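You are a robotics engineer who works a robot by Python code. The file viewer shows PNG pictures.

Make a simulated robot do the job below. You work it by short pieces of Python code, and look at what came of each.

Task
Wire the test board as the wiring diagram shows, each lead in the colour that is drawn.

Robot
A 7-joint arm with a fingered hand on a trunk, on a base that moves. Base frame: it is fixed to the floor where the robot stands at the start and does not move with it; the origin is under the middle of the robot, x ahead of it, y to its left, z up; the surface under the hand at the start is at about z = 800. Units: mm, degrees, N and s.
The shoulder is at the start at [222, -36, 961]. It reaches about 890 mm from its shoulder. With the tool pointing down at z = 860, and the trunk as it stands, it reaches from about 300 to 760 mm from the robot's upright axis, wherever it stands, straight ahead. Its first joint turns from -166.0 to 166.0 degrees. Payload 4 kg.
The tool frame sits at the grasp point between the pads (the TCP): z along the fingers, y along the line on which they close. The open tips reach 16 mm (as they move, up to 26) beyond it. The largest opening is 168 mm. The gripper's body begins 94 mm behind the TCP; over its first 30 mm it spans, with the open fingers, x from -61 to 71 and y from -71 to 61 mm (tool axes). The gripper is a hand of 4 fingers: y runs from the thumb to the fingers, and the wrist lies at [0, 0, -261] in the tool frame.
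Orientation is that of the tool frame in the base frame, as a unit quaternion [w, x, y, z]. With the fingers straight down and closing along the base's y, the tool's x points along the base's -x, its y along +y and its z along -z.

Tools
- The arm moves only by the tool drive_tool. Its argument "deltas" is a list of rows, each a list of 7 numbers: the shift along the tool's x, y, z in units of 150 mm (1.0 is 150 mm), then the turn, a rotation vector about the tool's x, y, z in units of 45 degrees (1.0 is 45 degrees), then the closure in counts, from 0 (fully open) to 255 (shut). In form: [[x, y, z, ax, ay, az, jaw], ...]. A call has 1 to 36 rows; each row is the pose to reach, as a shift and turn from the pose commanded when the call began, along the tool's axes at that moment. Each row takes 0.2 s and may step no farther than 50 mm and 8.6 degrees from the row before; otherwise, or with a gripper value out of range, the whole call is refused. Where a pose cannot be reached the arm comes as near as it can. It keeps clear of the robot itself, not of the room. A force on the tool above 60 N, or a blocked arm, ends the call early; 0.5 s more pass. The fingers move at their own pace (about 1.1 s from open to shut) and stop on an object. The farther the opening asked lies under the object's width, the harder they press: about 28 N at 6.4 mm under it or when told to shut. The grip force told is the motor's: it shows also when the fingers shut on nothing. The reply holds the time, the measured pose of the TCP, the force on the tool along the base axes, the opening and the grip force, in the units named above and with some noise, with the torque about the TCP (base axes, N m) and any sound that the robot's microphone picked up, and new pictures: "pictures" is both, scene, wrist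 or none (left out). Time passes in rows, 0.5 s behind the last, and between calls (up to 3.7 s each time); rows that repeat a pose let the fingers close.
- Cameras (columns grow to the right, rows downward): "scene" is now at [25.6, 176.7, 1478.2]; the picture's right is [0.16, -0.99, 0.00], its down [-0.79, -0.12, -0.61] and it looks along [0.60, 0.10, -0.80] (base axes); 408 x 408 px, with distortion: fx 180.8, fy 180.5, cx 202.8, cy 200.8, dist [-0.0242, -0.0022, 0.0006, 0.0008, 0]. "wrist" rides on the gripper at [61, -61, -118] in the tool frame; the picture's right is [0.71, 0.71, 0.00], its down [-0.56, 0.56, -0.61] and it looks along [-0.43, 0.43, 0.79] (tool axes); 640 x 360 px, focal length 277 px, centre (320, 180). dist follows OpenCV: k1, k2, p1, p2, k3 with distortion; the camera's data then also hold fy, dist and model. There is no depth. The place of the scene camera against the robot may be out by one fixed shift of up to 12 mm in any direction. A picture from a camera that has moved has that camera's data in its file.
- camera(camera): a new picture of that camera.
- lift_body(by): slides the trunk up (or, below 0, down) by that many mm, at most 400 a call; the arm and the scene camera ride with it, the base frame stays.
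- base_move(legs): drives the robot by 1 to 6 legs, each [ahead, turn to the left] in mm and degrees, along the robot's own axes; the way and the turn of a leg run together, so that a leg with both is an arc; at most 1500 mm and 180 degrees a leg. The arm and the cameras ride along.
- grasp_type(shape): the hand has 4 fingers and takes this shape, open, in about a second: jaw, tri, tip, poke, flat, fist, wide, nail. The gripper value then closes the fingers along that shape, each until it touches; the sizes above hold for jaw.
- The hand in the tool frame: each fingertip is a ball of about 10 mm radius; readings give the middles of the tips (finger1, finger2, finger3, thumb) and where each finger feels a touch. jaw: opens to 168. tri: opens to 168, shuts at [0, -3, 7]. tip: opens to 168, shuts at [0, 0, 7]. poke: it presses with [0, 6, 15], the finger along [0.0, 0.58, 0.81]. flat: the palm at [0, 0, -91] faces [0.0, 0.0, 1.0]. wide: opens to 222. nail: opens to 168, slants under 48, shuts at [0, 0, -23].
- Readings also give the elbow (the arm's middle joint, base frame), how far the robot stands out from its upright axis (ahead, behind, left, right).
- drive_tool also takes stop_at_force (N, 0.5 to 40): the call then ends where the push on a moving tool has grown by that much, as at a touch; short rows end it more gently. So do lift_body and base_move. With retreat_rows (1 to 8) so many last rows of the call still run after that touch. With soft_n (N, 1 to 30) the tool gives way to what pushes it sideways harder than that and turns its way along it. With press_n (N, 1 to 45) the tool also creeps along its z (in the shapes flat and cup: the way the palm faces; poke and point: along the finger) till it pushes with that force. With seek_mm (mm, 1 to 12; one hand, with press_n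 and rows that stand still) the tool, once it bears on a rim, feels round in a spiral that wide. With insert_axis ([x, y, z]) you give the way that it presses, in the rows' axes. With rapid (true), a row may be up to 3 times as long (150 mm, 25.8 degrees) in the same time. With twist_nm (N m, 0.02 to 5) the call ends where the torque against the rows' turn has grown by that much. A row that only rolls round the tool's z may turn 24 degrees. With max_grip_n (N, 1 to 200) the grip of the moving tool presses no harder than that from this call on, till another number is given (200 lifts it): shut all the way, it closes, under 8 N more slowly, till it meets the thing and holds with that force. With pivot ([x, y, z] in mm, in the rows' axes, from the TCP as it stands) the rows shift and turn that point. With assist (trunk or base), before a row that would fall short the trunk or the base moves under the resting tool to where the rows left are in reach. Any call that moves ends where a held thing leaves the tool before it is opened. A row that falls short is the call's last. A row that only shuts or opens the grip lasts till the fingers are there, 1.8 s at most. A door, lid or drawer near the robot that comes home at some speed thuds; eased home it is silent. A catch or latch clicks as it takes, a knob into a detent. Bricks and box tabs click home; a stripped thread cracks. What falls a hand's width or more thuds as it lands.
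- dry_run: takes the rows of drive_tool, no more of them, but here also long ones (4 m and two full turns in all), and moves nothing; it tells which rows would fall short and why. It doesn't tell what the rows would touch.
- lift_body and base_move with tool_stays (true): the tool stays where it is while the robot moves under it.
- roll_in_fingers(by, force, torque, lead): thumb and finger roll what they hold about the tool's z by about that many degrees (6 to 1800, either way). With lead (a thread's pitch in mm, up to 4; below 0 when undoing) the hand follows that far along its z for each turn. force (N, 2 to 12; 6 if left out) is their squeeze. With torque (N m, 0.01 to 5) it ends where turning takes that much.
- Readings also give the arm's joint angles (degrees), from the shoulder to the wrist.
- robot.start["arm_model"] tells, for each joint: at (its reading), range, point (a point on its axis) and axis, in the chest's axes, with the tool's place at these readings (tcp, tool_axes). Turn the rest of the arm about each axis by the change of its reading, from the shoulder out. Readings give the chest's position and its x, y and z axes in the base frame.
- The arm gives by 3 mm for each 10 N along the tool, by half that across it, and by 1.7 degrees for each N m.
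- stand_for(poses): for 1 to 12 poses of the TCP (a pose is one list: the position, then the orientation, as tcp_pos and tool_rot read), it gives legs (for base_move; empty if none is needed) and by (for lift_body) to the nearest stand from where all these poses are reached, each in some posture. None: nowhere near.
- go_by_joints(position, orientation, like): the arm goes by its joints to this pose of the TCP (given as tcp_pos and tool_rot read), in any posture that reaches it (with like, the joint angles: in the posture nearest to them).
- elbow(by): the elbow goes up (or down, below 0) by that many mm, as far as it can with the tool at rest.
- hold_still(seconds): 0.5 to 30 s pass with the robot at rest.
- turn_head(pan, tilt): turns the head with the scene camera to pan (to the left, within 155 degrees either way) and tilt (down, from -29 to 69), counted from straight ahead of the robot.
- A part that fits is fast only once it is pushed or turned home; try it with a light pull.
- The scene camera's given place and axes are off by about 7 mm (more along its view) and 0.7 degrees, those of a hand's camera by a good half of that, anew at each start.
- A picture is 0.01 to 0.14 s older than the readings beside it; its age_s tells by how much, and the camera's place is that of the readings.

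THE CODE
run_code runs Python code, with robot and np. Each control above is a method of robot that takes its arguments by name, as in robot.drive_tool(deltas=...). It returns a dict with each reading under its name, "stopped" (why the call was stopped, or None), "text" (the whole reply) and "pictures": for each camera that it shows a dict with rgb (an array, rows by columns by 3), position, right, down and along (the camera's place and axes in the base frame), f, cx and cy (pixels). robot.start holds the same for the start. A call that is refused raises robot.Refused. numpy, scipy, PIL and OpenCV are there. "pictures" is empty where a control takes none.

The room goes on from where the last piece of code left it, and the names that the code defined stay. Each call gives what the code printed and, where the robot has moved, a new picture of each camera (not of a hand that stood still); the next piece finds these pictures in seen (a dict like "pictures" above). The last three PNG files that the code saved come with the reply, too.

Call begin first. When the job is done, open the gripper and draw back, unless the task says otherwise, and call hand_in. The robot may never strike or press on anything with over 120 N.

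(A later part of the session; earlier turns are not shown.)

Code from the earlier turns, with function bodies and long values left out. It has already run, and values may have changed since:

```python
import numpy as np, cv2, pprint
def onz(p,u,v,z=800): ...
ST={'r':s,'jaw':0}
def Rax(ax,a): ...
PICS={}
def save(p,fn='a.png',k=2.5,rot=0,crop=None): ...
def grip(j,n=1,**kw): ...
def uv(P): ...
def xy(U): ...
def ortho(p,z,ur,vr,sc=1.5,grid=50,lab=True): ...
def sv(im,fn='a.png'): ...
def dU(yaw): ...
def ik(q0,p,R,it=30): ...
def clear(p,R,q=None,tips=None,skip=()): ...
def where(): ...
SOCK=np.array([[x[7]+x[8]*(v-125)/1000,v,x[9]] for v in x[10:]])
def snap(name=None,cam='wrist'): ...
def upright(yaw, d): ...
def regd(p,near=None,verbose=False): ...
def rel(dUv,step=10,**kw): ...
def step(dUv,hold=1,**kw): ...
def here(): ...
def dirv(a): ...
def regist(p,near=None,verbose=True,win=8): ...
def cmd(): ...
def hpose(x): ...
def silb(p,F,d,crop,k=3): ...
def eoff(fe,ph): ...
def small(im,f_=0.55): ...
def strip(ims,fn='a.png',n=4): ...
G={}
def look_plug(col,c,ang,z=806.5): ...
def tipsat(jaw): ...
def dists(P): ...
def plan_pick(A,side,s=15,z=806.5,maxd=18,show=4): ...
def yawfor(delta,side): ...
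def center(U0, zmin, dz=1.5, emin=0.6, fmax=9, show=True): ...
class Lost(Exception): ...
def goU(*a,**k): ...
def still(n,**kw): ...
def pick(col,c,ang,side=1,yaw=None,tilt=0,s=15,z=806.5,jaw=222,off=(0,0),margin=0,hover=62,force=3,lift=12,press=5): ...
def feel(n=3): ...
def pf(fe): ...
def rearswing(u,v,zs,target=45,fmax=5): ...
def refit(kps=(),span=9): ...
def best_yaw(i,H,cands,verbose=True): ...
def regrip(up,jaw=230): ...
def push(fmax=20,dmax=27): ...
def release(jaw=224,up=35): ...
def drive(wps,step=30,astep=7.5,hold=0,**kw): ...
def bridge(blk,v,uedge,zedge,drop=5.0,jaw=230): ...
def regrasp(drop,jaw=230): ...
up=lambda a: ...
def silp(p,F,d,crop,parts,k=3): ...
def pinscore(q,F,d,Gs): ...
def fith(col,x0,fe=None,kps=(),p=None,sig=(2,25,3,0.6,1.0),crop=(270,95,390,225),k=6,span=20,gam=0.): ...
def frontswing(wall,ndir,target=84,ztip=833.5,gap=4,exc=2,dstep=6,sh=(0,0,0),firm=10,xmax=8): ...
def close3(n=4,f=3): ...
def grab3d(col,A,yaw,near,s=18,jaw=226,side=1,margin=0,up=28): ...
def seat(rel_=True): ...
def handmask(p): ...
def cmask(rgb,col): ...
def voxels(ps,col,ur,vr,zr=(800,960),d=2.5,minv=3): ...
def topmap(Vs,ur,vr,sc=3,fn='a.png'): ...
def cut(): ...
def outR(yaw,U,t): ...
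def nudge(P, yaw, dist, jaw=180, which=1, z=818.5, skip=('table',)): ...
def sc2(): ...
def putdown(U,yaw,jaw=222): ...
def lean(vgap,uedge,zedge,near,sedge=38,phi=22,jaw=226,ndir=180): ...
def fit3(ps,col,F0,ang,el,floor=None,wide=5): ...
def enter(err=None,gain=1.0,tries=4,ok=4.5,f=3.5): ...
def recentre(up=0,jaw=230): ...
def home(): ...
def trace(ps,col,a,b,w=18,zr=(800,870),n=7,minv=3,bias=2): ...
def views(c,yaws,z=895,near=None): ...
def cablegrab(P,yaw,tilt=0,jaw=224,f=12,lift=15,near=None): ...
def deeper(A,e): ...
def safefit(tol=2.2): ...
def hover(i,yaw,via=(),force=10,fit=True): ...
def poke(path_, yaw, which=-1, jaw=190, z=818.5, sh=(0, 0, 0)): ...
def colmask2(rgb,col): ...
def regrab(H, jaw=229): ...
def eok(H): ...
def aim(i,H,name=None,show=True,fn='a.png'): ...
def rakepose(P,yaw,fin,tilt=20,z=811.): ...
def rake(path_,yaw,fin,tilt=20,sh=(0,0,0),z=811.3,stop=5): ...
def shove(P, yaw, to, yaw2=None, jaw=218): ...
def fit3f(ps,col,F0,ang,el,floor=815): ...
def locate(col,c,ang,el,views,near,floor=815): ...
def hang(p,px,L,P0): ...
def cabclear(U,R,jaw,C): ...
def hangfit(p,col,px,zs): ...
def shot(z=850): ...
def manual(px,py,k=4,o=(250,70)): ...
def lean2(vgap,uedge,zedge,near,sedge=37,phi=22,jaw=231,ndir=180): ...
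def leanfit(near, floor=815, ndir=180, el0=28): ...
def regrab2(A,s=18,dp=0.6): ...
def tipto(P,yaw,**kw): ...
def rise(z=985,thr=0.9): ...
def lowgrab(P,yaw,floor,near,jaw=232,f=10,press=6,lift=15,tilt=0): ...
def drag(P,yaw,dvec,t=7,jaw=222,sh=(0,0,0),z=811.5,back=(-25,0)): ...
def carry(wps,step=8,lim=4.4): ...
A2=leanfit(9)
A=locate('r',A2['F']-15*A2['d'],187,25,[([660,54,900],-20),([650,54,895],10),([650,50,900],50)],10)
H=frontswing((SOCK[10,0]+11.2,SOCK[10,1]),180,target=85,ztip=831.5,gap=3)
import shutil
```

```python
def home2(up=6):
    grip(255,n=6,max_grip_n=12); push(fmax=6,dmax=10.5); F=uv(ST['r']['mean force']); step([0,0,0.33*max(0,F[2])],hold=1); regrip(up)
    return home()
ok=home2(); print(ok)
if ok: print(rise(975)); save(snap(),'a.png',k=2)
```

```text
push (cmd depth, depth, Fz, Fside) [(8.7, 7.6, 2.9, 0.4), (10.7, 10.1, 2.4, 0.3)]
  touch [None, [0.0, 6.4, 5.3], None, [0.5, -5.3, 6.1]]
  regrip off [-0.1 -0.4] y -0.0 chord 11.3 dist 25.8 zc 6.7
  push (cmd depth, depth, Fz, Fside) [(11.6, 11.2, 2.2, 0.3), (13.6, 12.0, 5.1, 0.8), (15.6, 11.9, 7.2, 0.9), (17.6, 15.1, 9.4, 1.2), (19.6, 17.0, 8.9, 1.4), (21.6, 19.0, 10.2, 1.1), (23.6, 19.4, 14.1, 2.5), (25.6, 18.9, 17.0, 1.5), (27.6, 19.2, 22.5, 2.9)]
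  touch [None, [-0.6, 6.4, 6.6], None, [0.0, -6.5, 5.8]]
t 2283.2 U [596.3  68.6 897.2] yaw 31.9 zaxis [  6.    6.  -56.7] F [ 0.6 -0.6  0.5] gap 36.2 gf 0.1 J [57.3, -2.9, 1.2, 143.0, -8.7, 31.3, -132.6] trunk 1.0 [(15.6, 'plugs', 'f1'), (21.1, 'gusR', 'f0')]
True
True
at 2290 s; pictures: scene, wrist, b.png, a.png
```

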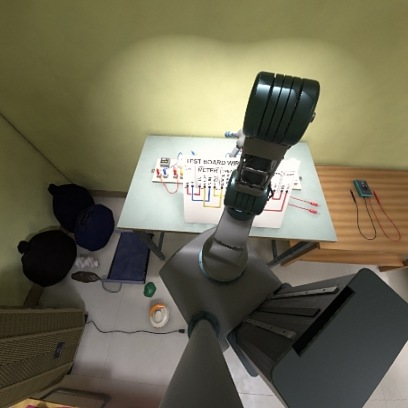

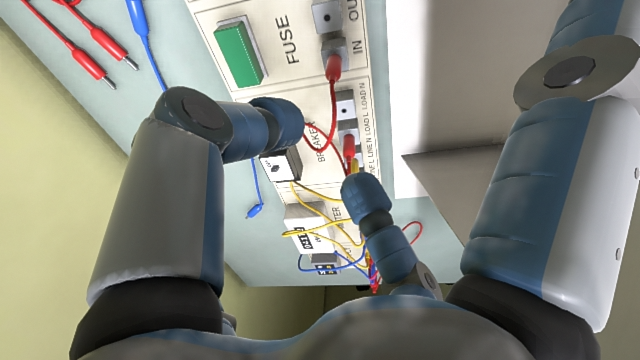

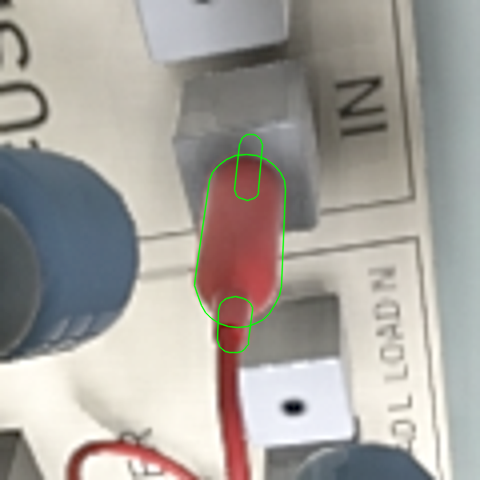

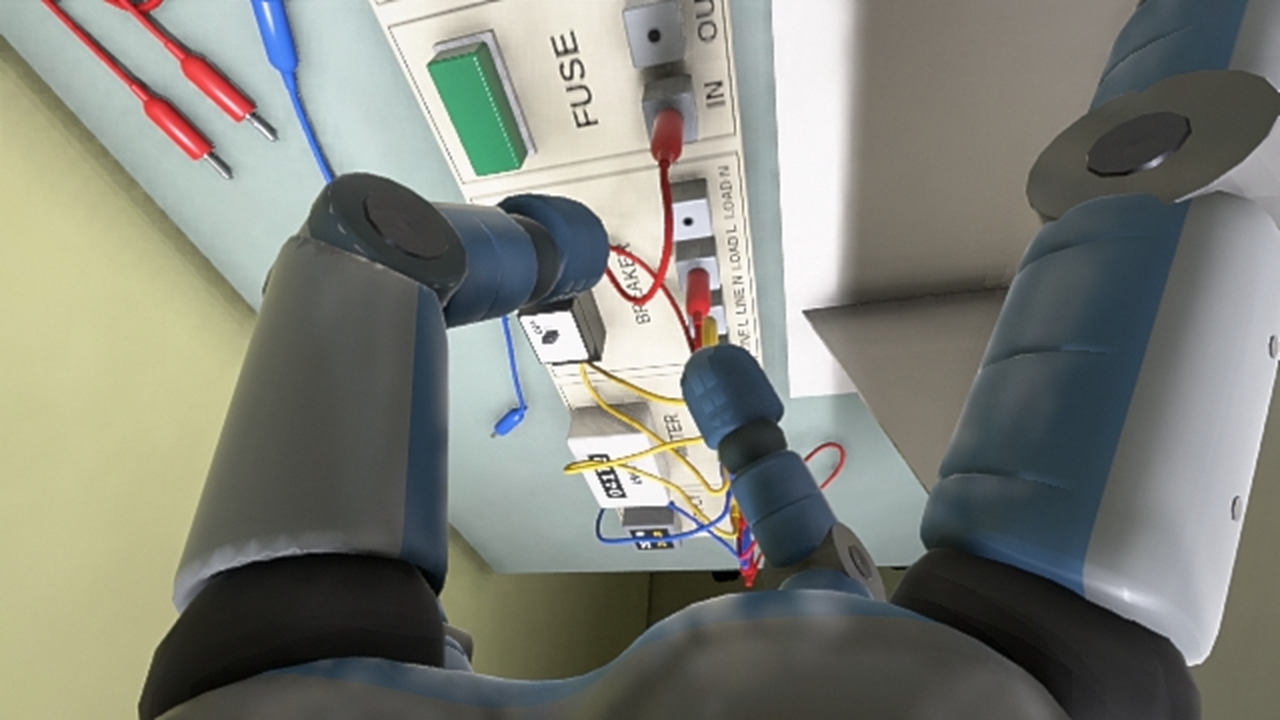

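```python
grip(165,max_grip_n=200); goU([740,30,975],60,step=25,margin=4); goU([768,10,872],66,step=20,hold=1,margin=3)
A=look_plug('b',(768,5),-103); sv(ortho(PICS['lp'],805,(690,900),(-160,160),sc=4),'a.png'); pl=plan_pick(A,1,s=15); where()
```

```text
plug F [764.4  -6.2 806.5] ang -112.9 fill 0.86 cmd-cam [-0.1  1.  -0.6]
   (np.float64(5.6), {'yaw': -286.89851008350035, 'tilt': 0, 'jaw': 220, 'off': [-0.0, 0.0]}, 6.0, (6.2, 'board', 'f0'))
   (np.float64(5.4), {'yaw': -289.89851008350035, 'tilt': -3, 'jaw': 220, 'off': [-0.0, 0.0]}, 3.0, (7.0, 'board', 'f0'))
   (np.float64(5.1), {'yaw': -286.89851008350035, 'tilt': -3, 'jaw': 220, 'off': [-0.0, 0.0]}, 6.0, (10.1, 'board', 'f1'))
   (np.float64(5.0), {'yaw': -286.89851008350035, 'tilt': 0, 'jaw': 226, 'off': [-0.0, 0.0]}, 6.0, (6.2, 'board', 'f0'))
t 2294.6 U [767.   11.6 874. ] yaw 66.0 zaxis [ -0.   -0.2 -57.3] F [ 0.7 -0.  -0.5] gap 58.7 gf 0.1 J [58.2, -8.7, 39.4, 89.5, 0.2, 51.2, -166.6] trunk 1.0 [(31.7, 'switch', 'f0'), (38.0, 'outlet', 'f1')]
at 2295 s; pictures: scene, wrist, a.png
```

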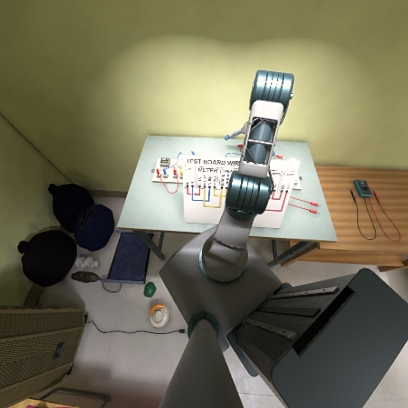

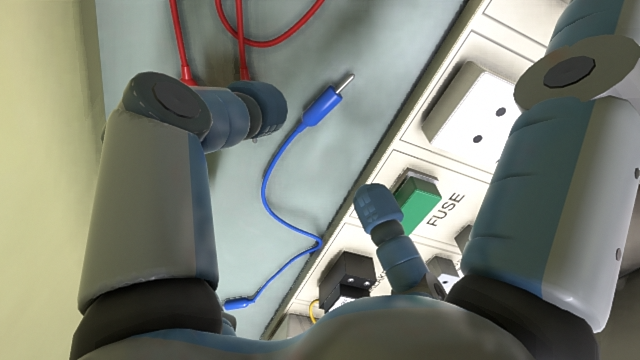

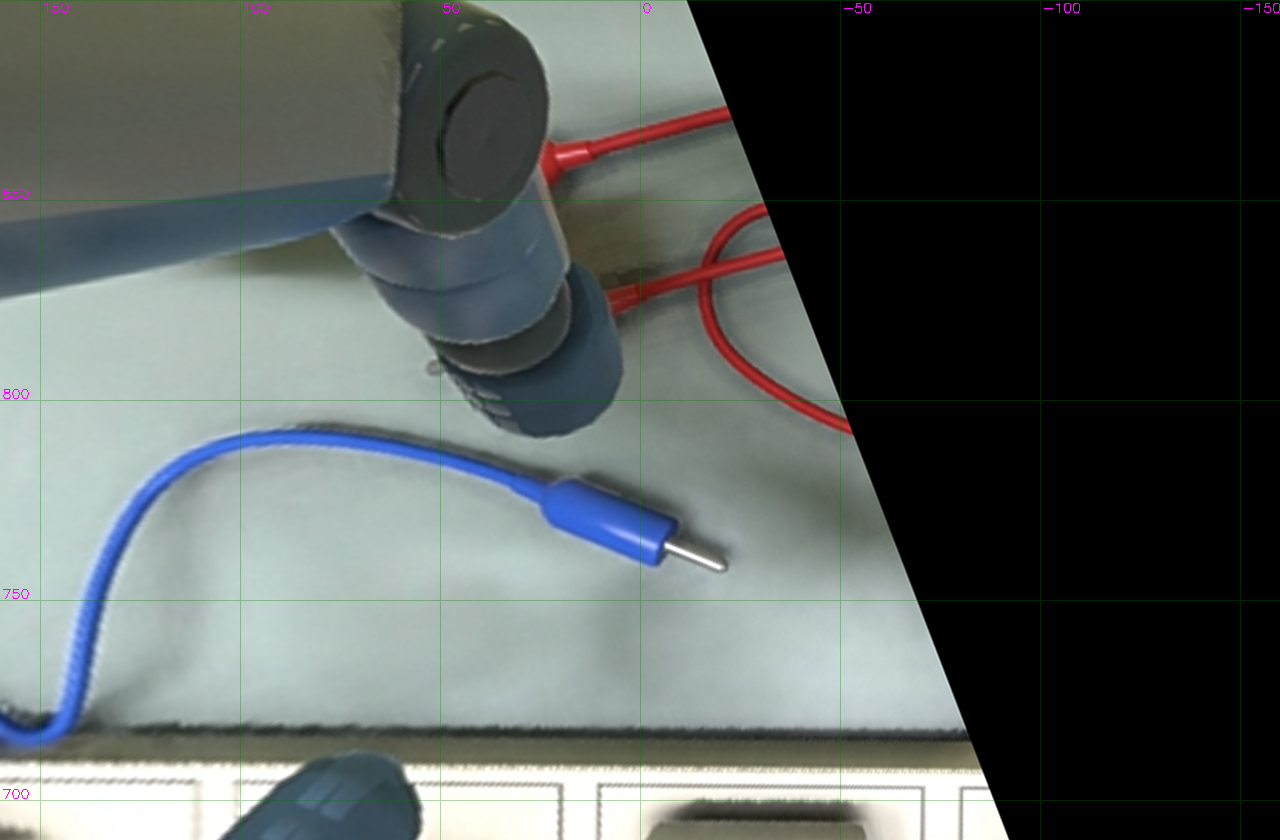

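```python
H=pick('b',(770,8),-113,side=1,yaw=68,tilt=-2,s=15,jaw=223,press=6); print(G['fe']['off']); shutil.copy('a.png','b.png')
if G['fe']['off'][1]<3.4:
    carry([([765,5,860],62),([735,15,890],35),([690,45,890],8),([655,52,882],0)]); H=refit()
```

```text
plug F [764.7  -5.9 806.5] ang -112.9 fill 0.85 cmd-cam [-1.2  0.8 -0.4]
  clear [(10.3, 'board', 'f0'), (12.4, 'switch', 'f0'), (21.2, 'fuse', 'f1')]
STOPPED stopped in row 7: the force on the tool changed by as much as was aske
  down at [768.6   9.6 819.4] [None, None, None, [-5.6, -20.1, 18.6]]
  press [-0.6 -0.6  1.9] [None, [-6.2, 20.4, 17.0], None, [-6.1, -21.0, 17.4]]
  press [-0.5 -1.   4.2] [None, [-5.4, 19.9, 17.4], None, [-6.8, -20.4, 18.1]]
  press [-1.3 -1.6  6.4] [None, [-6.2, 20.5, 17.0], None, [-5.5, -21.3, 18.0]]
  gap 7.0 gf 3.0 tips [0.7, 13.7, 6.3] [0.2, -12.2, 7.0] idle [116.7, 0.3, -7.1] touch [None, [-1.9, 10.3, 13.1], None, [-3.7, -9.4, 14.0]] meanF [0.01, -0.57, 6.62]
  gap 7.1 gf 3.0 tips [0.7, 13.7, 6.3] [-0.2, -13.3, 7.5] idle [115.9, 0.6, -6.4] touch [None, [0.2, 6.3, 10.2], None, [-0.3, -4.8, 9.0]] meanF [0.0, 0.25, 0.12]
  held [16.3  2.2  2.6  1.3  3.8] off [0.1 2.5] chord 11.100000000000001
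[0.1 2.5]
[765, 5, 860] 62 [-0.4  0.6 -1.3] off [-0.2  3.2] y 0.8 chord 11.5 dist 27.0 zc 6.9
[735, 15, 890] 35 [0.4 0.8 0.2] off [0.1 3.1] y 0.3 chord 10.4 dist 24.0 zc 6.3
[690, 45, 890] 8 [ 0.  -0.5 -0.4] off [0.1 3.3] y 0.6 chord 10.3 dist 24.0 zc 6.3
[655, 52, 882] 0 [ 0.4 -0.1 -0.6] off [0.1 3.3] y -0.6 chord 9.7 dist 24.0 zc 6.3
  refit [16.2 -1.6  0.4  0.   5.3] tip [32.3  0.2 11.3] off [-0.3  3.2] y -0.3 chord 9.5 dist 24.0 zc 6.3
at 2315 s; pictures: scene, wrist, b.png, a.png
```

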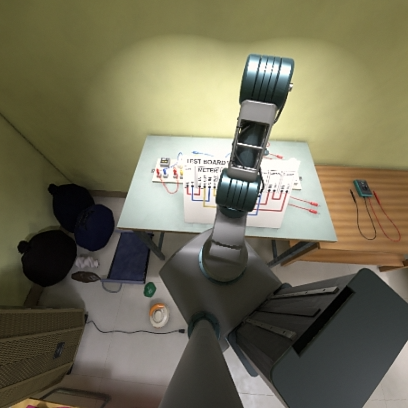

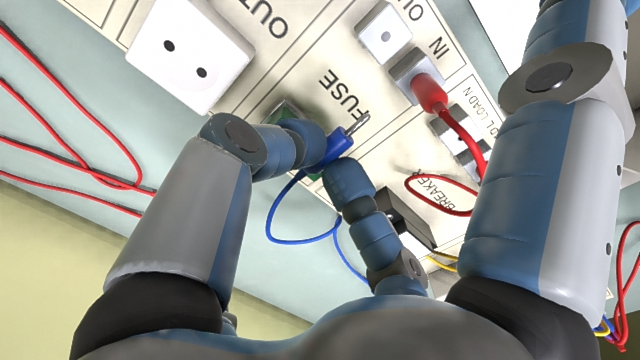

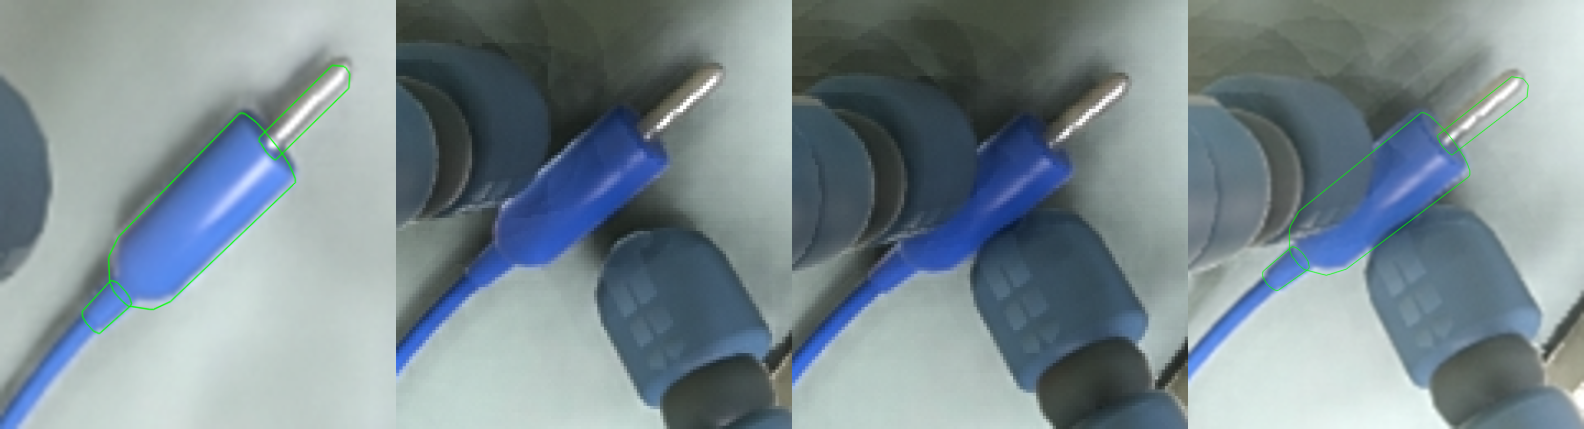

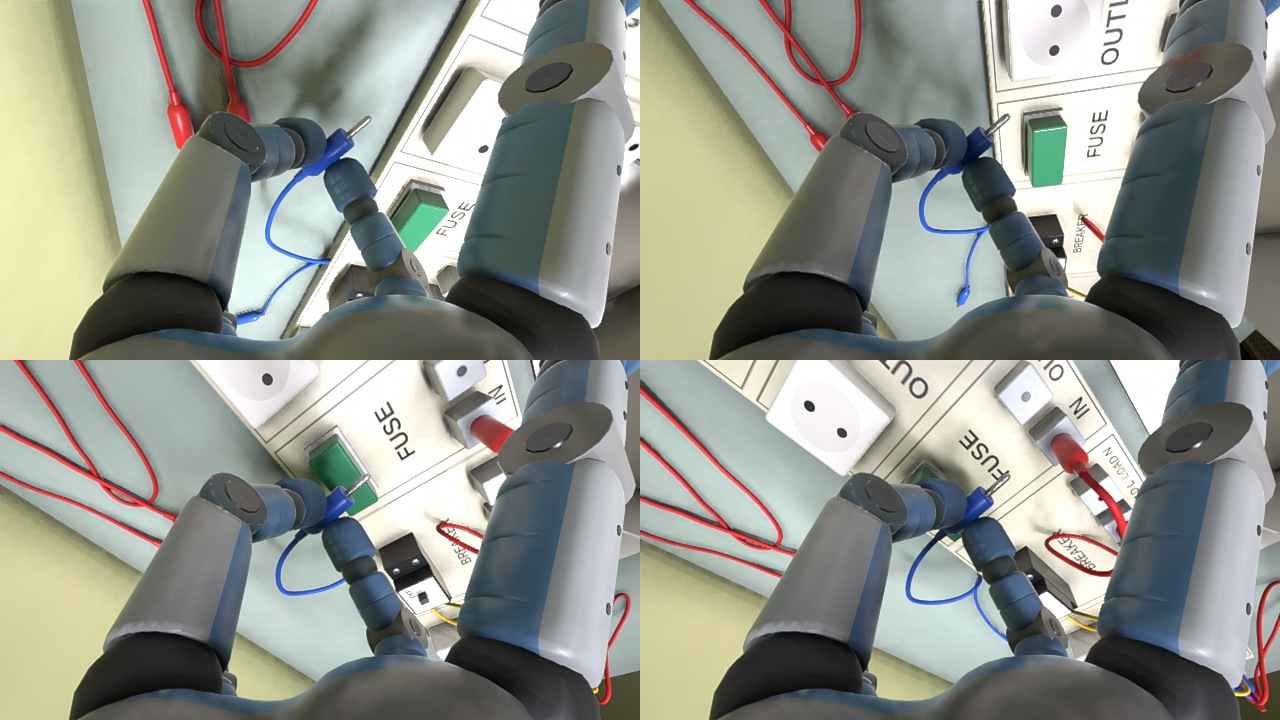

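```python
lean2(52,667,838,11,sedge=36); A=leanfit(11); strip(G['ims']+[A['im']])
```

```text
STOPPED stopped in row 3: the held thing left the tool; the commanded pose is 
  lean shift [-0.6  0.5 -0. ] z 852.5 [-0.1] None
  gap 14.8 gf 0.1 tips [-0.1, 17.0, 7.6] [0.3, -18.9, 6.7] idle [123.9, 0.0, -11.9] touch None meanF [-0.21, -0.16, -0.07]
  F [632.8  50.4 823.8] ang 188.1 el 28.1 tip [618.8  48.4 816.3] relief [667.7  55.4 842.6] cmd-true [-1.  -1.9  2.6]
at 2321 s; pictures: scene, wrist, a.png
```

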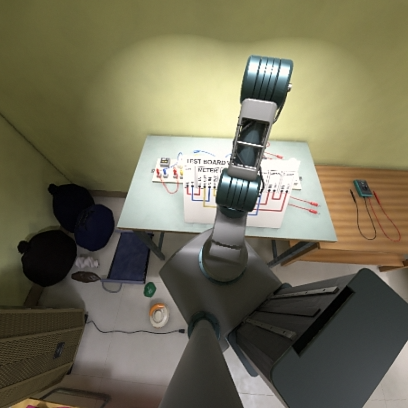

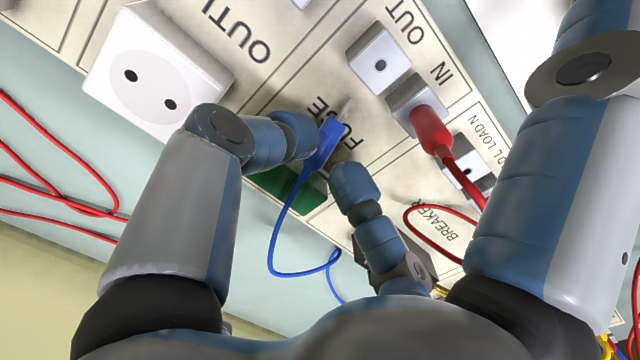

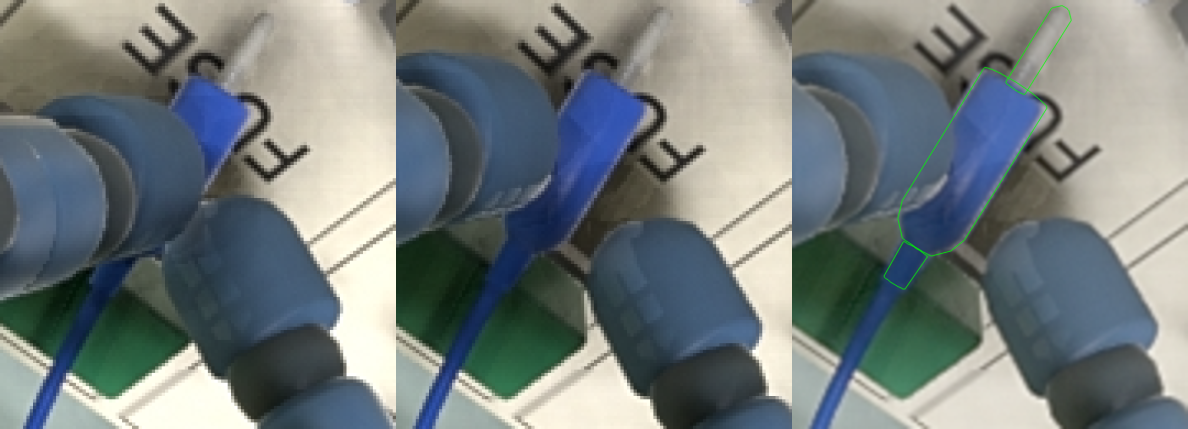

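```python
grip(222,n=1); rel([0,0,18],step=6); goU(here()[0],8,astep=3,hold=1,margin=0); A=leanfit(11); sv(A['im'],'b.png')
H=grab3d('b',deeper(A,0.3),A['ang']-180,11,s=18,up=18); print(eok(H))
```

```text
F [632.7  50.8 823.6] ang 188.6 el 27.6 tip [618.7  48.7 816.1] relief [667.8  56.1 842.1] cmd-true [-0.1 -1.4  0.4]
  clear [(2.8, 'fuse', 'f3'), (6.5, 'board', 'f1'), (10.1, 'outlet', 'f3')]
  shift [-0.4 -0.9  0. ]
  grabbed off [-0.1 -1.4] y -0.4 chord 11.7 dist 28.7 zc 6.5 [16.9 27.5  1.6  0.3 -3.4]
False
at 2330 s; pictures: scene, wrist, b.png, a.png
```

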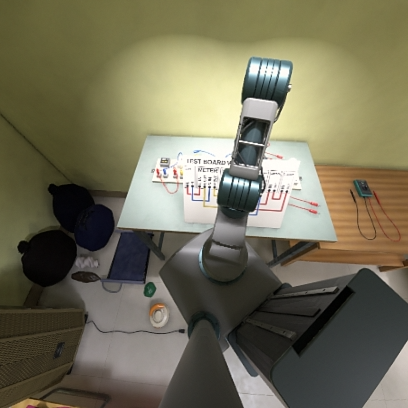

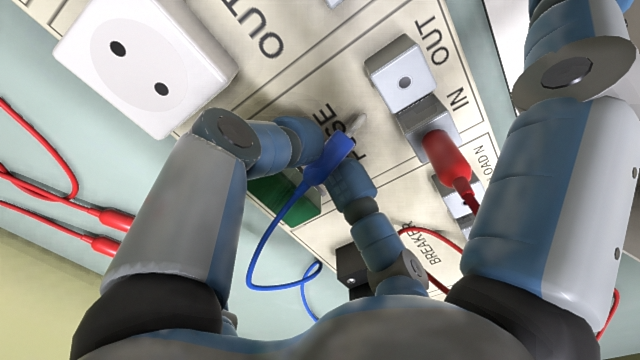

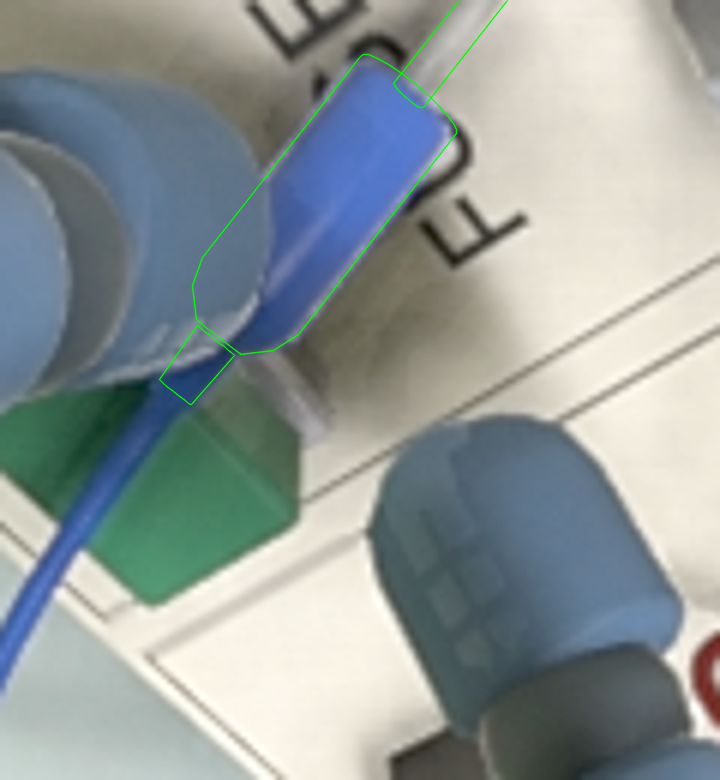

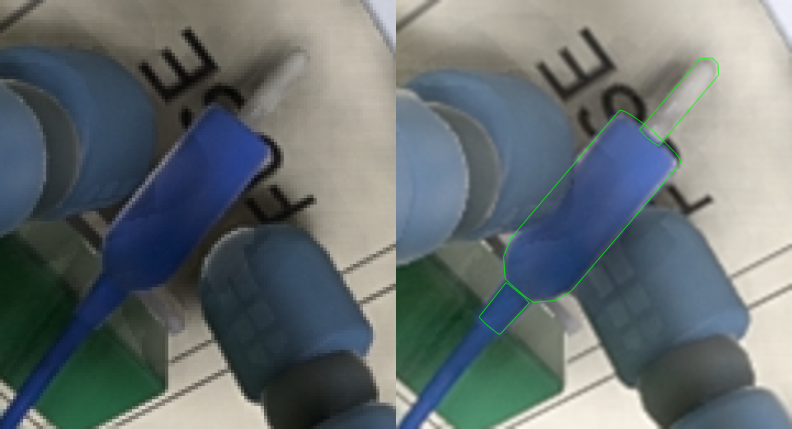

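```python
H=regrab(G['H']); print(eok(H))
tp=[[116,0,-6],[0,13.5,7],[-116,0,-6],[0,-13.5,7]]; tq=[[97,0,5],[0,13.5,7],[-97,0,5],[0,-13.5,7]]
for b in (11,12,13,14,15,16):
    for y in (-15,0,15):
        U1=np.array([SOCK[b,0]+13.2,SOCK[b,1],0])-3*dirv(180+y)+[0,0,871]; U0=np.array([SOCK[b,0]+13.2,SOCK[b,1],0])-30*dirv(180+y)+[0,0,853]
        q,e=ik(ST['r']['joint angles'],xy(U1),dU(y),it=100)
        print(b,y,clear(xy(U0),dU(y),tips=tp)[:1],clear(xy(U1),dU(y),q,tips=tp)[:2],clear(xy(U1),dU(y),tips=tq)[:1],round(e,1))
```

```text
refit [16.2 25.5  1.3  0.8 -0.2] tip [29.1  1.5 20.6] off [0.  0.3] y 0.4 chord 12.3 dist 26.8 zc 7.3
True
11 -15 [(15.2, 'fuse', 'f1')] [(9.1, 'plugs', 'f1'), (13.2, 'socks', 'f3')] [(9.1, 'plugs', 'f1')] 0.0
11 0 [(16.2, 'outlet', 'f3')] [(3.9, 'plugs', 'f1'), (13.6, 'socks', 'f1')] [(3.9, 'plugs', 'f1')] 0.1
11 15 [(15.2, 'fuse', 'f3')] [(-2.6, 'plugs', 'f1'), (13.2, 'socks', 'f1')] [(-2.6, 'plugs', 'f1')] 0.1
12 -15 [(2.6, 'outlet', 'f1')] [(13.2, 'socks', 'f3'), (28.7, 'card', 'cam')] [(12.2, 'outlet', 'f2')] 0.4
12 0 [(5.0, 'outlet', 'f3')] [(5.3, 'gusR', 'f0'), (13.6, 'socks', 'f1')] [(6.3, 'gusR', 'f0')] 0.3
12 15 [(-7.7, 'gusR', 'f0')] [(-3.7, 'gusR', 'f0'), (13.2, 'socks', 'f1')] [(-6.0, 'gusR', 'f0')] 0.4
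13 -15 [(-5.2, 'gusR', 'f0')] [(-1.0, 'gusR', 'f0'), (13.2, 'socks', 'f3')] [(-3.4, 'gusR', 'f0')] 0.0
13 0 [(3.6, 'gusR', 'f0')] [(2.6, 'gusR', 'f0'), (13.6, 'socks', 'f1')] [(3.6, 'gusR', 'f0')] 0.0
13 15 [(2.9, 'outlet', 'f3')] [(13.2, 'socks', 'f1'), (27.7, 'gusR', 'f0')] [(12.1, 'outlet', 'f2')] 0.0
14 -15 [(2.9, 'switch', 'f1')] [(13.2, 'socks', 'f3'), (24.1, 'gusR', 'f0')] [(9.1, 'switch', 'f2')] 0.1
14 0 [(4.7, 'switch', 'f3')] [(13.6, 'socks', 'f1'), (28.6, 'switch', 'f2')] [(9.7, 'switch', 'f2')] 0.1
14 15 [(2.2, 'switch', 'f3')] [(13.2, 'socks', 'f1'), (25.6, 'lamp', 'f3')] [(13.2, 'socks', 'f1')] 0.4
15 -15 [(2.6, 'switch', 'f1')] [(4.0, 'lamp', 'f2'), (13.2, 'socks', 'f3')] [(3.9, 'lamp', 'f2')] 0.2
15 0 [(1.1, 'lamp', 'f3')] [(13.6, 'socks', 'f1'), (28.1, 'lamp', 'f3')] [(9.7, 'switch', 'f2')] 0.3
15 15 [(-11.3, 'lamp', 'f3')] [(13.2, 'socks', 'f1'), (16.7, 'lamp', 'f3')] [(9.1, 'switch', 'f2')] 0.0
16 -15 [(-0.5, 'lamp', 'f1')] [(-2.8, 'lamp', 'f2'), (13.2, 'socks', 'f3')] [(-11.0, 'lamp', 'f2')] 0.1
16 0 [(1.5, 'lamp', 'f3')] [(-1.1, 'lamp', 'f2'), (13.6, 'socks', 'f3')] [(-11.0, 'lamp', 'f2')] 0.1
16 15 [(-10.8, 'lamp', 'f3')] [(7.2, 'lamp', 'f2'), (13.2, 'socks', 'f1')] [(1.8, 'lamp', 'f2')] 0.2
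at 2336 s; pictures: scene, wrist, a.png
```

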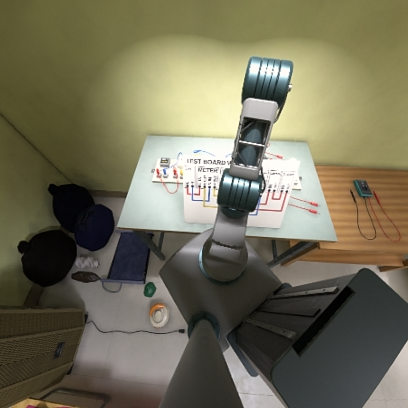

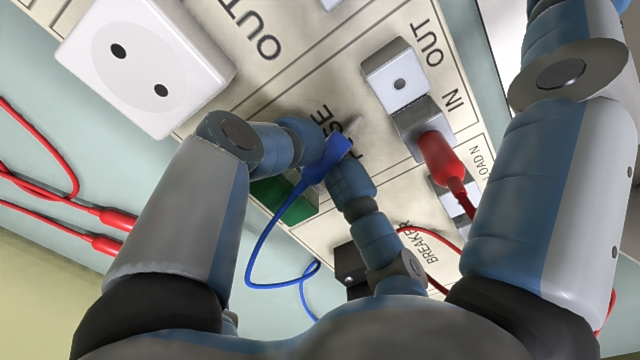

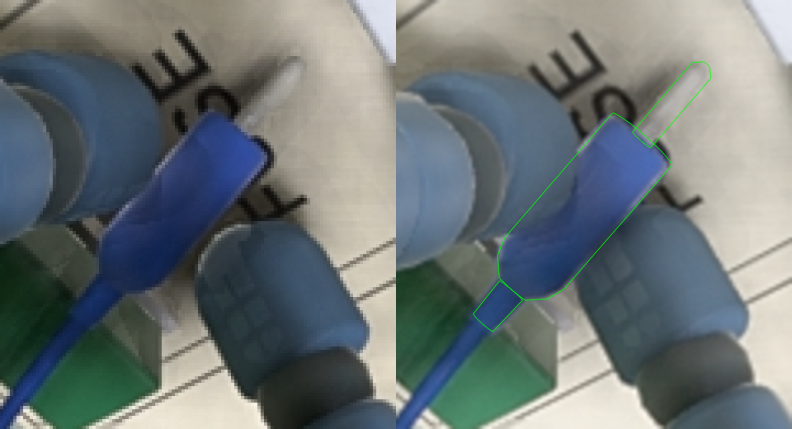

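```python
rel([0,0,22],step=6,hold=1); goU(here()[0],0,astep=3,margin=0); H=refit()
H=frontswing((SOCK[11,0]+11.2,SOCK[11,1]-3),180,target=85,ztip=831.5,gap=3)
o=best_yaw(9,G['H'],[30,40,50,55,60,70])
```

```text
refit [16.2 23.9  0.9  0.6  0.3] tip [29.3  1.1 20.2] off [-0.3 -0.2] y 0.3 chord 12.0 dist 26.9 zc 7.5
  swing a30+0:23 s16 e-0 F0.5 | a36+0:28 s16 e0 F1.0 | a42+0:37 s16 e0 F1.5 | a48+0:43 s16 e1 F0.8 | a54+0:49 s15 e0 F0.8 | a60+0:61 s15 e1 F0.9 | a66+0:64 s15 e0 F0.8 | a72+0:69 s15 e1 F1.0 | a78+0:75 s15 e1 F0.5 | a84+0:80 s14 e1 F0.6 | a85+0:82 s14 e1 F0.9 | a85+1:85 s14 e1 F1.3
  refit [13.7 82.2 -0.5  0.   0.7] tip [ 3.4 -0.2 36.4] off [0.1 0. ] y 0.0 chord 11.9 dist 25.8 zc 7.4
   (30, (-7.7, 'brktop', 'f2'), -123, np.float64(4.6))
   (40, (-7.7, 'brktop', 'f2'), -131, np.float64(0.5))
   (50, (-4.0, 'brktop', 'f2'), -139, np.float64(0.2))
   (55, (2.4, 'brktop', 'f2'), -142, np.float64(0.0))
   (60, (9.8, 'brktop', 'f2'), -146, np.float64(0.0))
   (70, (16.2, 'plugs', 'f1'), -154, np.float64(0.0))
at 2361 s; pictures: scene, wrist, a.png
```

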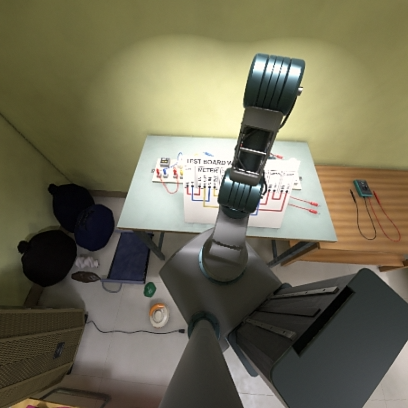

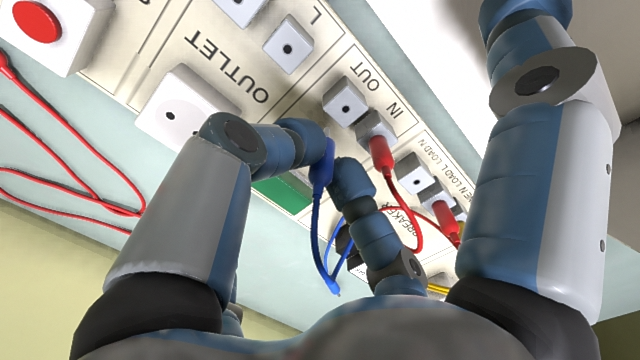

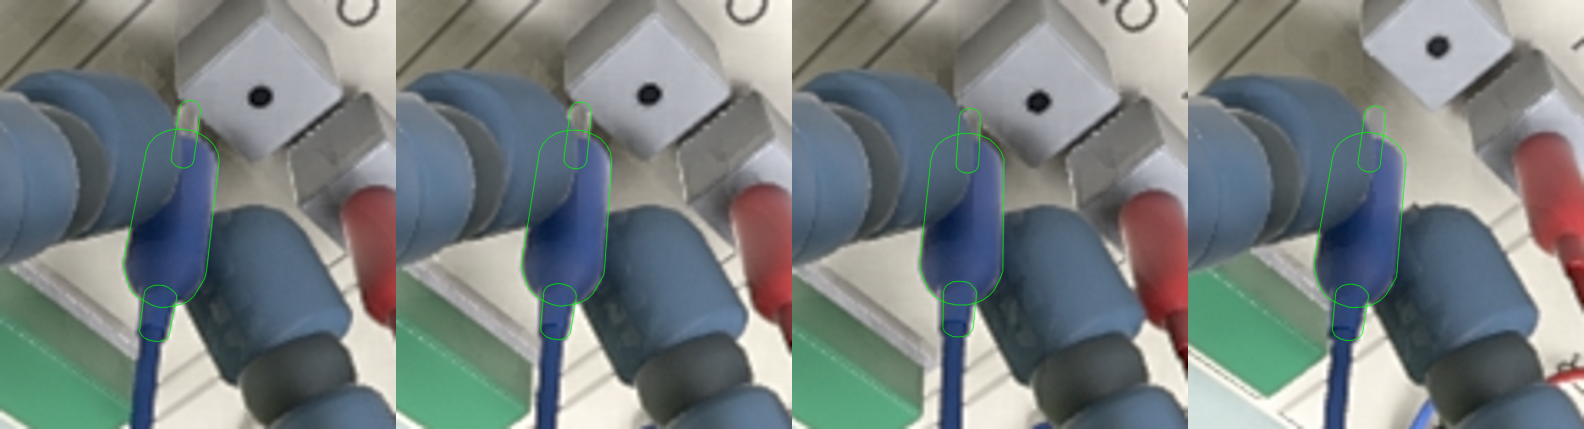

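```python
err=hover(9,65,via=[([625,40,940],10),([620,100,945],55),([600,119,940],65)],force=10,fit=True); save(snap(),'b.png',k=2)
```

```text
holes [(9, [1.0, 0.8])]
  tip - hole [ 1.8  0.8 11.5] plug dir [  0.5  -0.5 -57.3]
  holes []
  using last offset [1.  0.8 0. ]
  tip - hole [ 1.3 -0.4  4.9] plug dir [  0.4  -0.5 -57.3]
  x [13.5 82.7 -0.8 -0.3  0.7]
at 2371 s; pictures: scene, wrist, a.png, b.png
```

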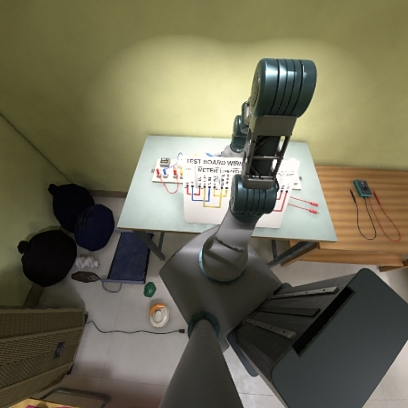

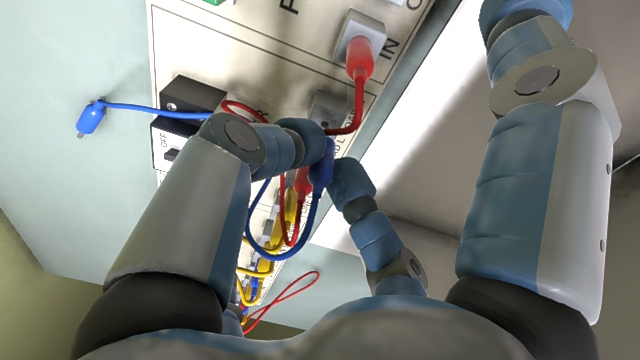

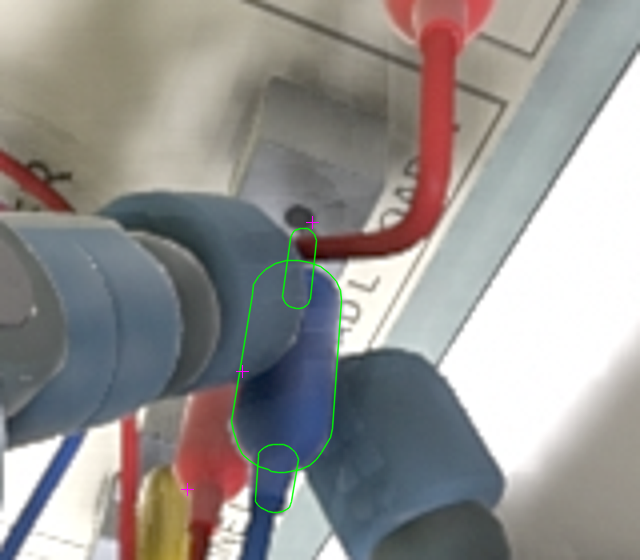

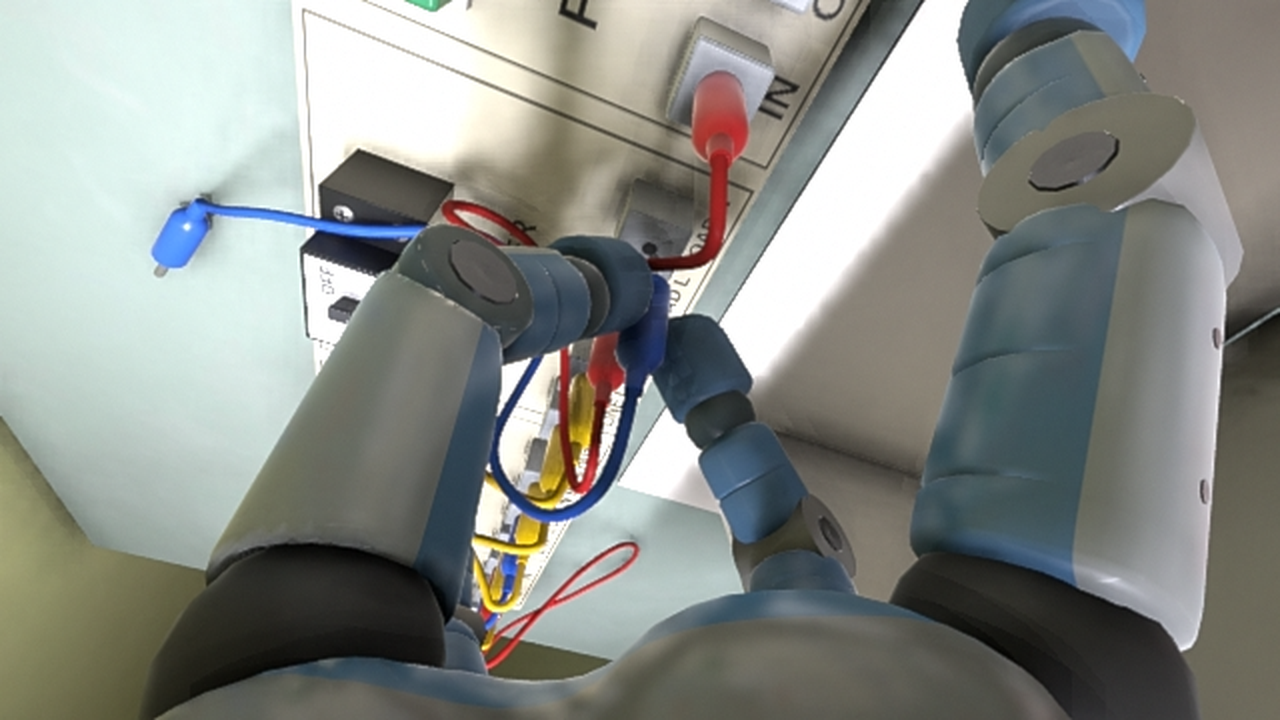

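```python
ims=[]; S=SOCK[9]
tipto(S+[0,0,70],65,step=8,margin=2,hold=2); ims.append(snap()['rgb'])
tipto(S+[-17,0,70],65,step=5,margin=3,hold=1)
tipto(S+[-17,0,35],65,step=5,margin=3,hold=1); ims.append(snap()['rgb'])
tipto(S+[-17,0,8],65,step=5,margin=3,hold=1); ims.append(snap()['rgb'])
tipto(S+[0,0,6],65,step=4,margin=2,hold=1); ims.append(snap()['rgb'])
sv(np.vstack([np.hstack(ims[:2]),np.hstack(ims[-2:])]),'b.png'); safefit(); err=aim(9,G['H']); G['err']=err; print(pf(feel(1)))
```

```text
Traceback (most recent call last):
  File "code274", line 3, in <module>
    tipto(S+[-17,0,70],65,step=5,margin=3,hold=1)
    ~~~~~^^^^^^^^^^^^^^^^^^^^^^^^^^^^^^^^^^^^^^^^
  File "code246", line 3, in tipto
    R=upright(yaw,G['H']['d']); return goU(np.array(P,float)-uv(R@G['H']['tip']),R,**kw)
                                       ~~~^^^^^^^^^^^^^^^^^^^^^^^^^^^^^^^^^^^^^^^^^^^^^^
  File "code65", line 4, in goU
    r=_goU0(*a,**k)
  File "code15", line 63, in goU
    if d<margin or e>3: raise RuntimeError(f'unsafe {w[:3]} ik {e}')
                        ^^^^^^^^^^^^^^^^^^^^^^^^^^^^^^^^^^^^^^^^^^^^
RuntimeError: unsafe [(2.8, 'card', 'palm'), (58.5, 'plugs', 'f3'), (62.4, 'gusR', 'f0')] ik 0.029368881436652818
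at 2373 s; pictures: scene, wrist
```

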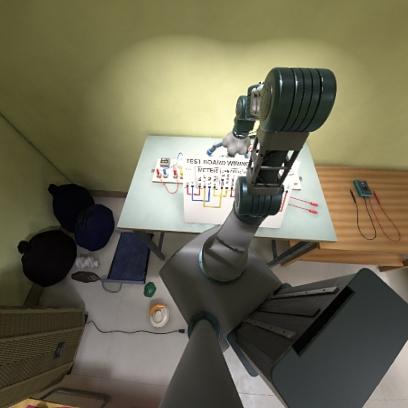

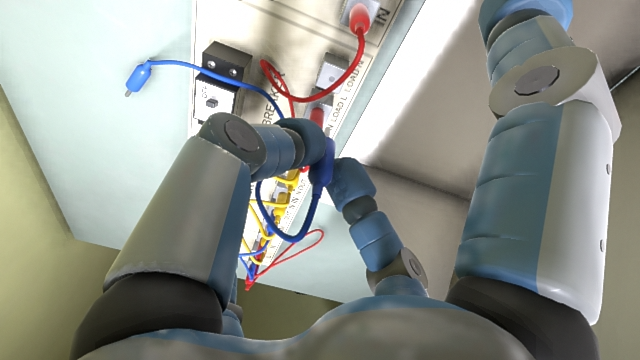

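```python
p=regd(snap(),9); save(p,'a.png',k=4,crop=(220,0,420,180))
for px in [(361,40),(352,72),(335,88),(318,97),(298,100),(278,90),(266,68)]:
    print(px,[uv(onz(p,*px,z)).round().tolist()[:2] for z in (870,885,900)])
def leanpose(P,yaw,t):
    R=Rax(xy([0,1,0]),t)@upright(yaw,G['H']['d']); return np.array(P,float)-uv(R@G['H']['tip']),R
for t in (0,6,10):
  for dz in (60,35,8):
    U,R=leanpose(S+[-22,0,dz],65,t); print(t,dz,uv(R[:,2]*57.3),clear(xy(U),R)[:2])
```

```text
(361, 40) [[592.0, 77.0], [595.0, 73.0], [597.0, 69.0]]
(352, 72) [[589.0, 97.0], [592.0, 92.0], [594.0, 86.0]]
(335, 88) [[595.0, 112.0], [598.0, 106.0], [600.0, 99.0]]
(318, 97) [[604.0, 124.0], [606.0, 116.0], [607.0, 108.0]]
(298, 100) [[617.0, 132.0], [618.0, 123.0], [618.0, 115.0]]
(278, 90) [[633.0, 130.0], [632.0, 121.0], [632.0, 113.0]]
(266, 68) [[645.0, 117.0], [643.0, 110.0], [641.0, 102.0]]
0 60 [  2.4   6.9 -56.8] [(-1.4, 'card', 'palm'), (51.1, 'plugs', 'f3')]
0 35 [  2.4   6.9 -56.8] [(9.5, 'card', 'palm'), (33.5, 'plugs', 'f2')]
0 8 [  2.4   6.9 -56.8] [(13.4, 'plugs', 'f2'), (15.3, 'card', 'neck')]
6 60 [ -3.6   6.9 -56.8] [(14.4, 'card', 'palm'), (49.7, 'plugs', 'f3')]
6 35 [ -3.6   6.9 -56.8] [(22.5, 'card', 'palm'), (31.6, 'plugs', 'f2')]
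6 8 [ -3.6   6.9 -56.8] [(14.9, 'plugs', 'f2'), (25.2, 'socks', 'f3')]
10 60 [ -7.6   6.9 -56.4] [(25.4, 'card', 'palm'), (48.7, 'plugs', 'f3')]
10 35 [ -7.6   6.9 -56.4] [(30.4, 'plugs', 'f2'), (31.8, 'card', 'palm')]
10 8 [ -7.6   6.9 -56.4] [(16.1, 'plugs', 'f2'), (24.2, 'socks', 'f3')]
at 2374 s; pictures: a.png
```

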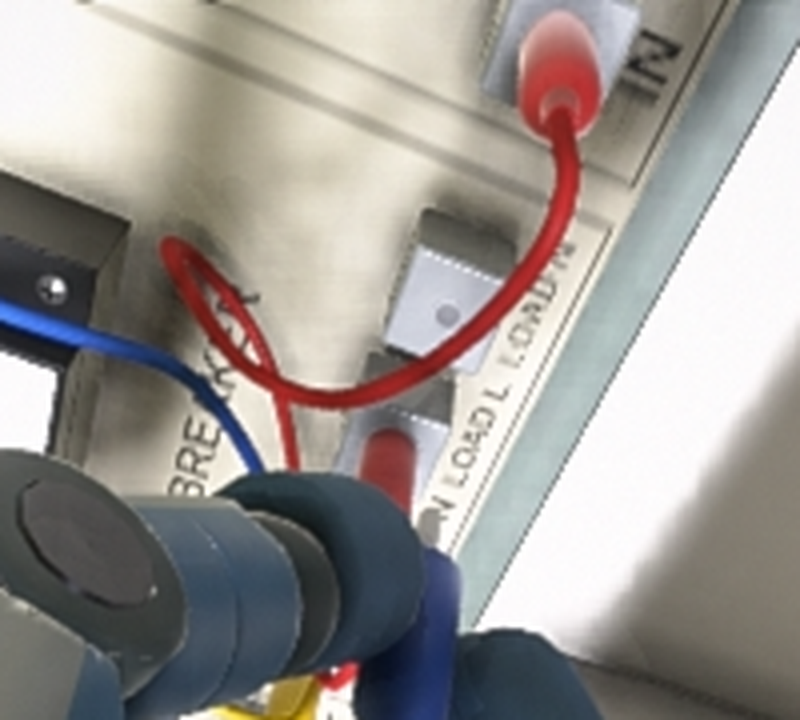

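```python
ims=[]
def lp(P,t,yaw=65,**kw): U,R=leanpose(P,yaw,t); return goU(U,R,**kw)
lp(S+[-22,3,62],7,step=5,astep=2,margin=3,hold=1)
lp(S+[-22,3,30],7,step=5,margin=3,hold=1); ims.append(snap()['rgb'])
lp(S+[-22,3,7],6,step=4,margin=3,hold=1); ims.append(snap()['rgb'])
lp(S+[8,1,6],0,step=3,astep=1,margin=2,hold=1); ims.append(snap()['rgb'])
lp(S+[0,0,6],0,step=3,margin=2,hold=1); ims.append(snap()['rgb'])
sv(np.vstack([np.hstack(ims[:2]),np.hstack(ims[-2:])]),'b.png'); safefit(); err=aim(9,G['H']); G['err']=err; print(pf(feel(1)))
```

```text
holes []
  using last offset [1.  0.8 0. ]
  tip - hole [-0.5  0.9  6.6] plug dir [ -0.7  -0.3 -57.3]
off [-0.1  0.3] y 0.2 chord 10.9 dist 25.5 zc 7.1
at 2382 s; pictures: scene, wrist, b.png, a.png
```

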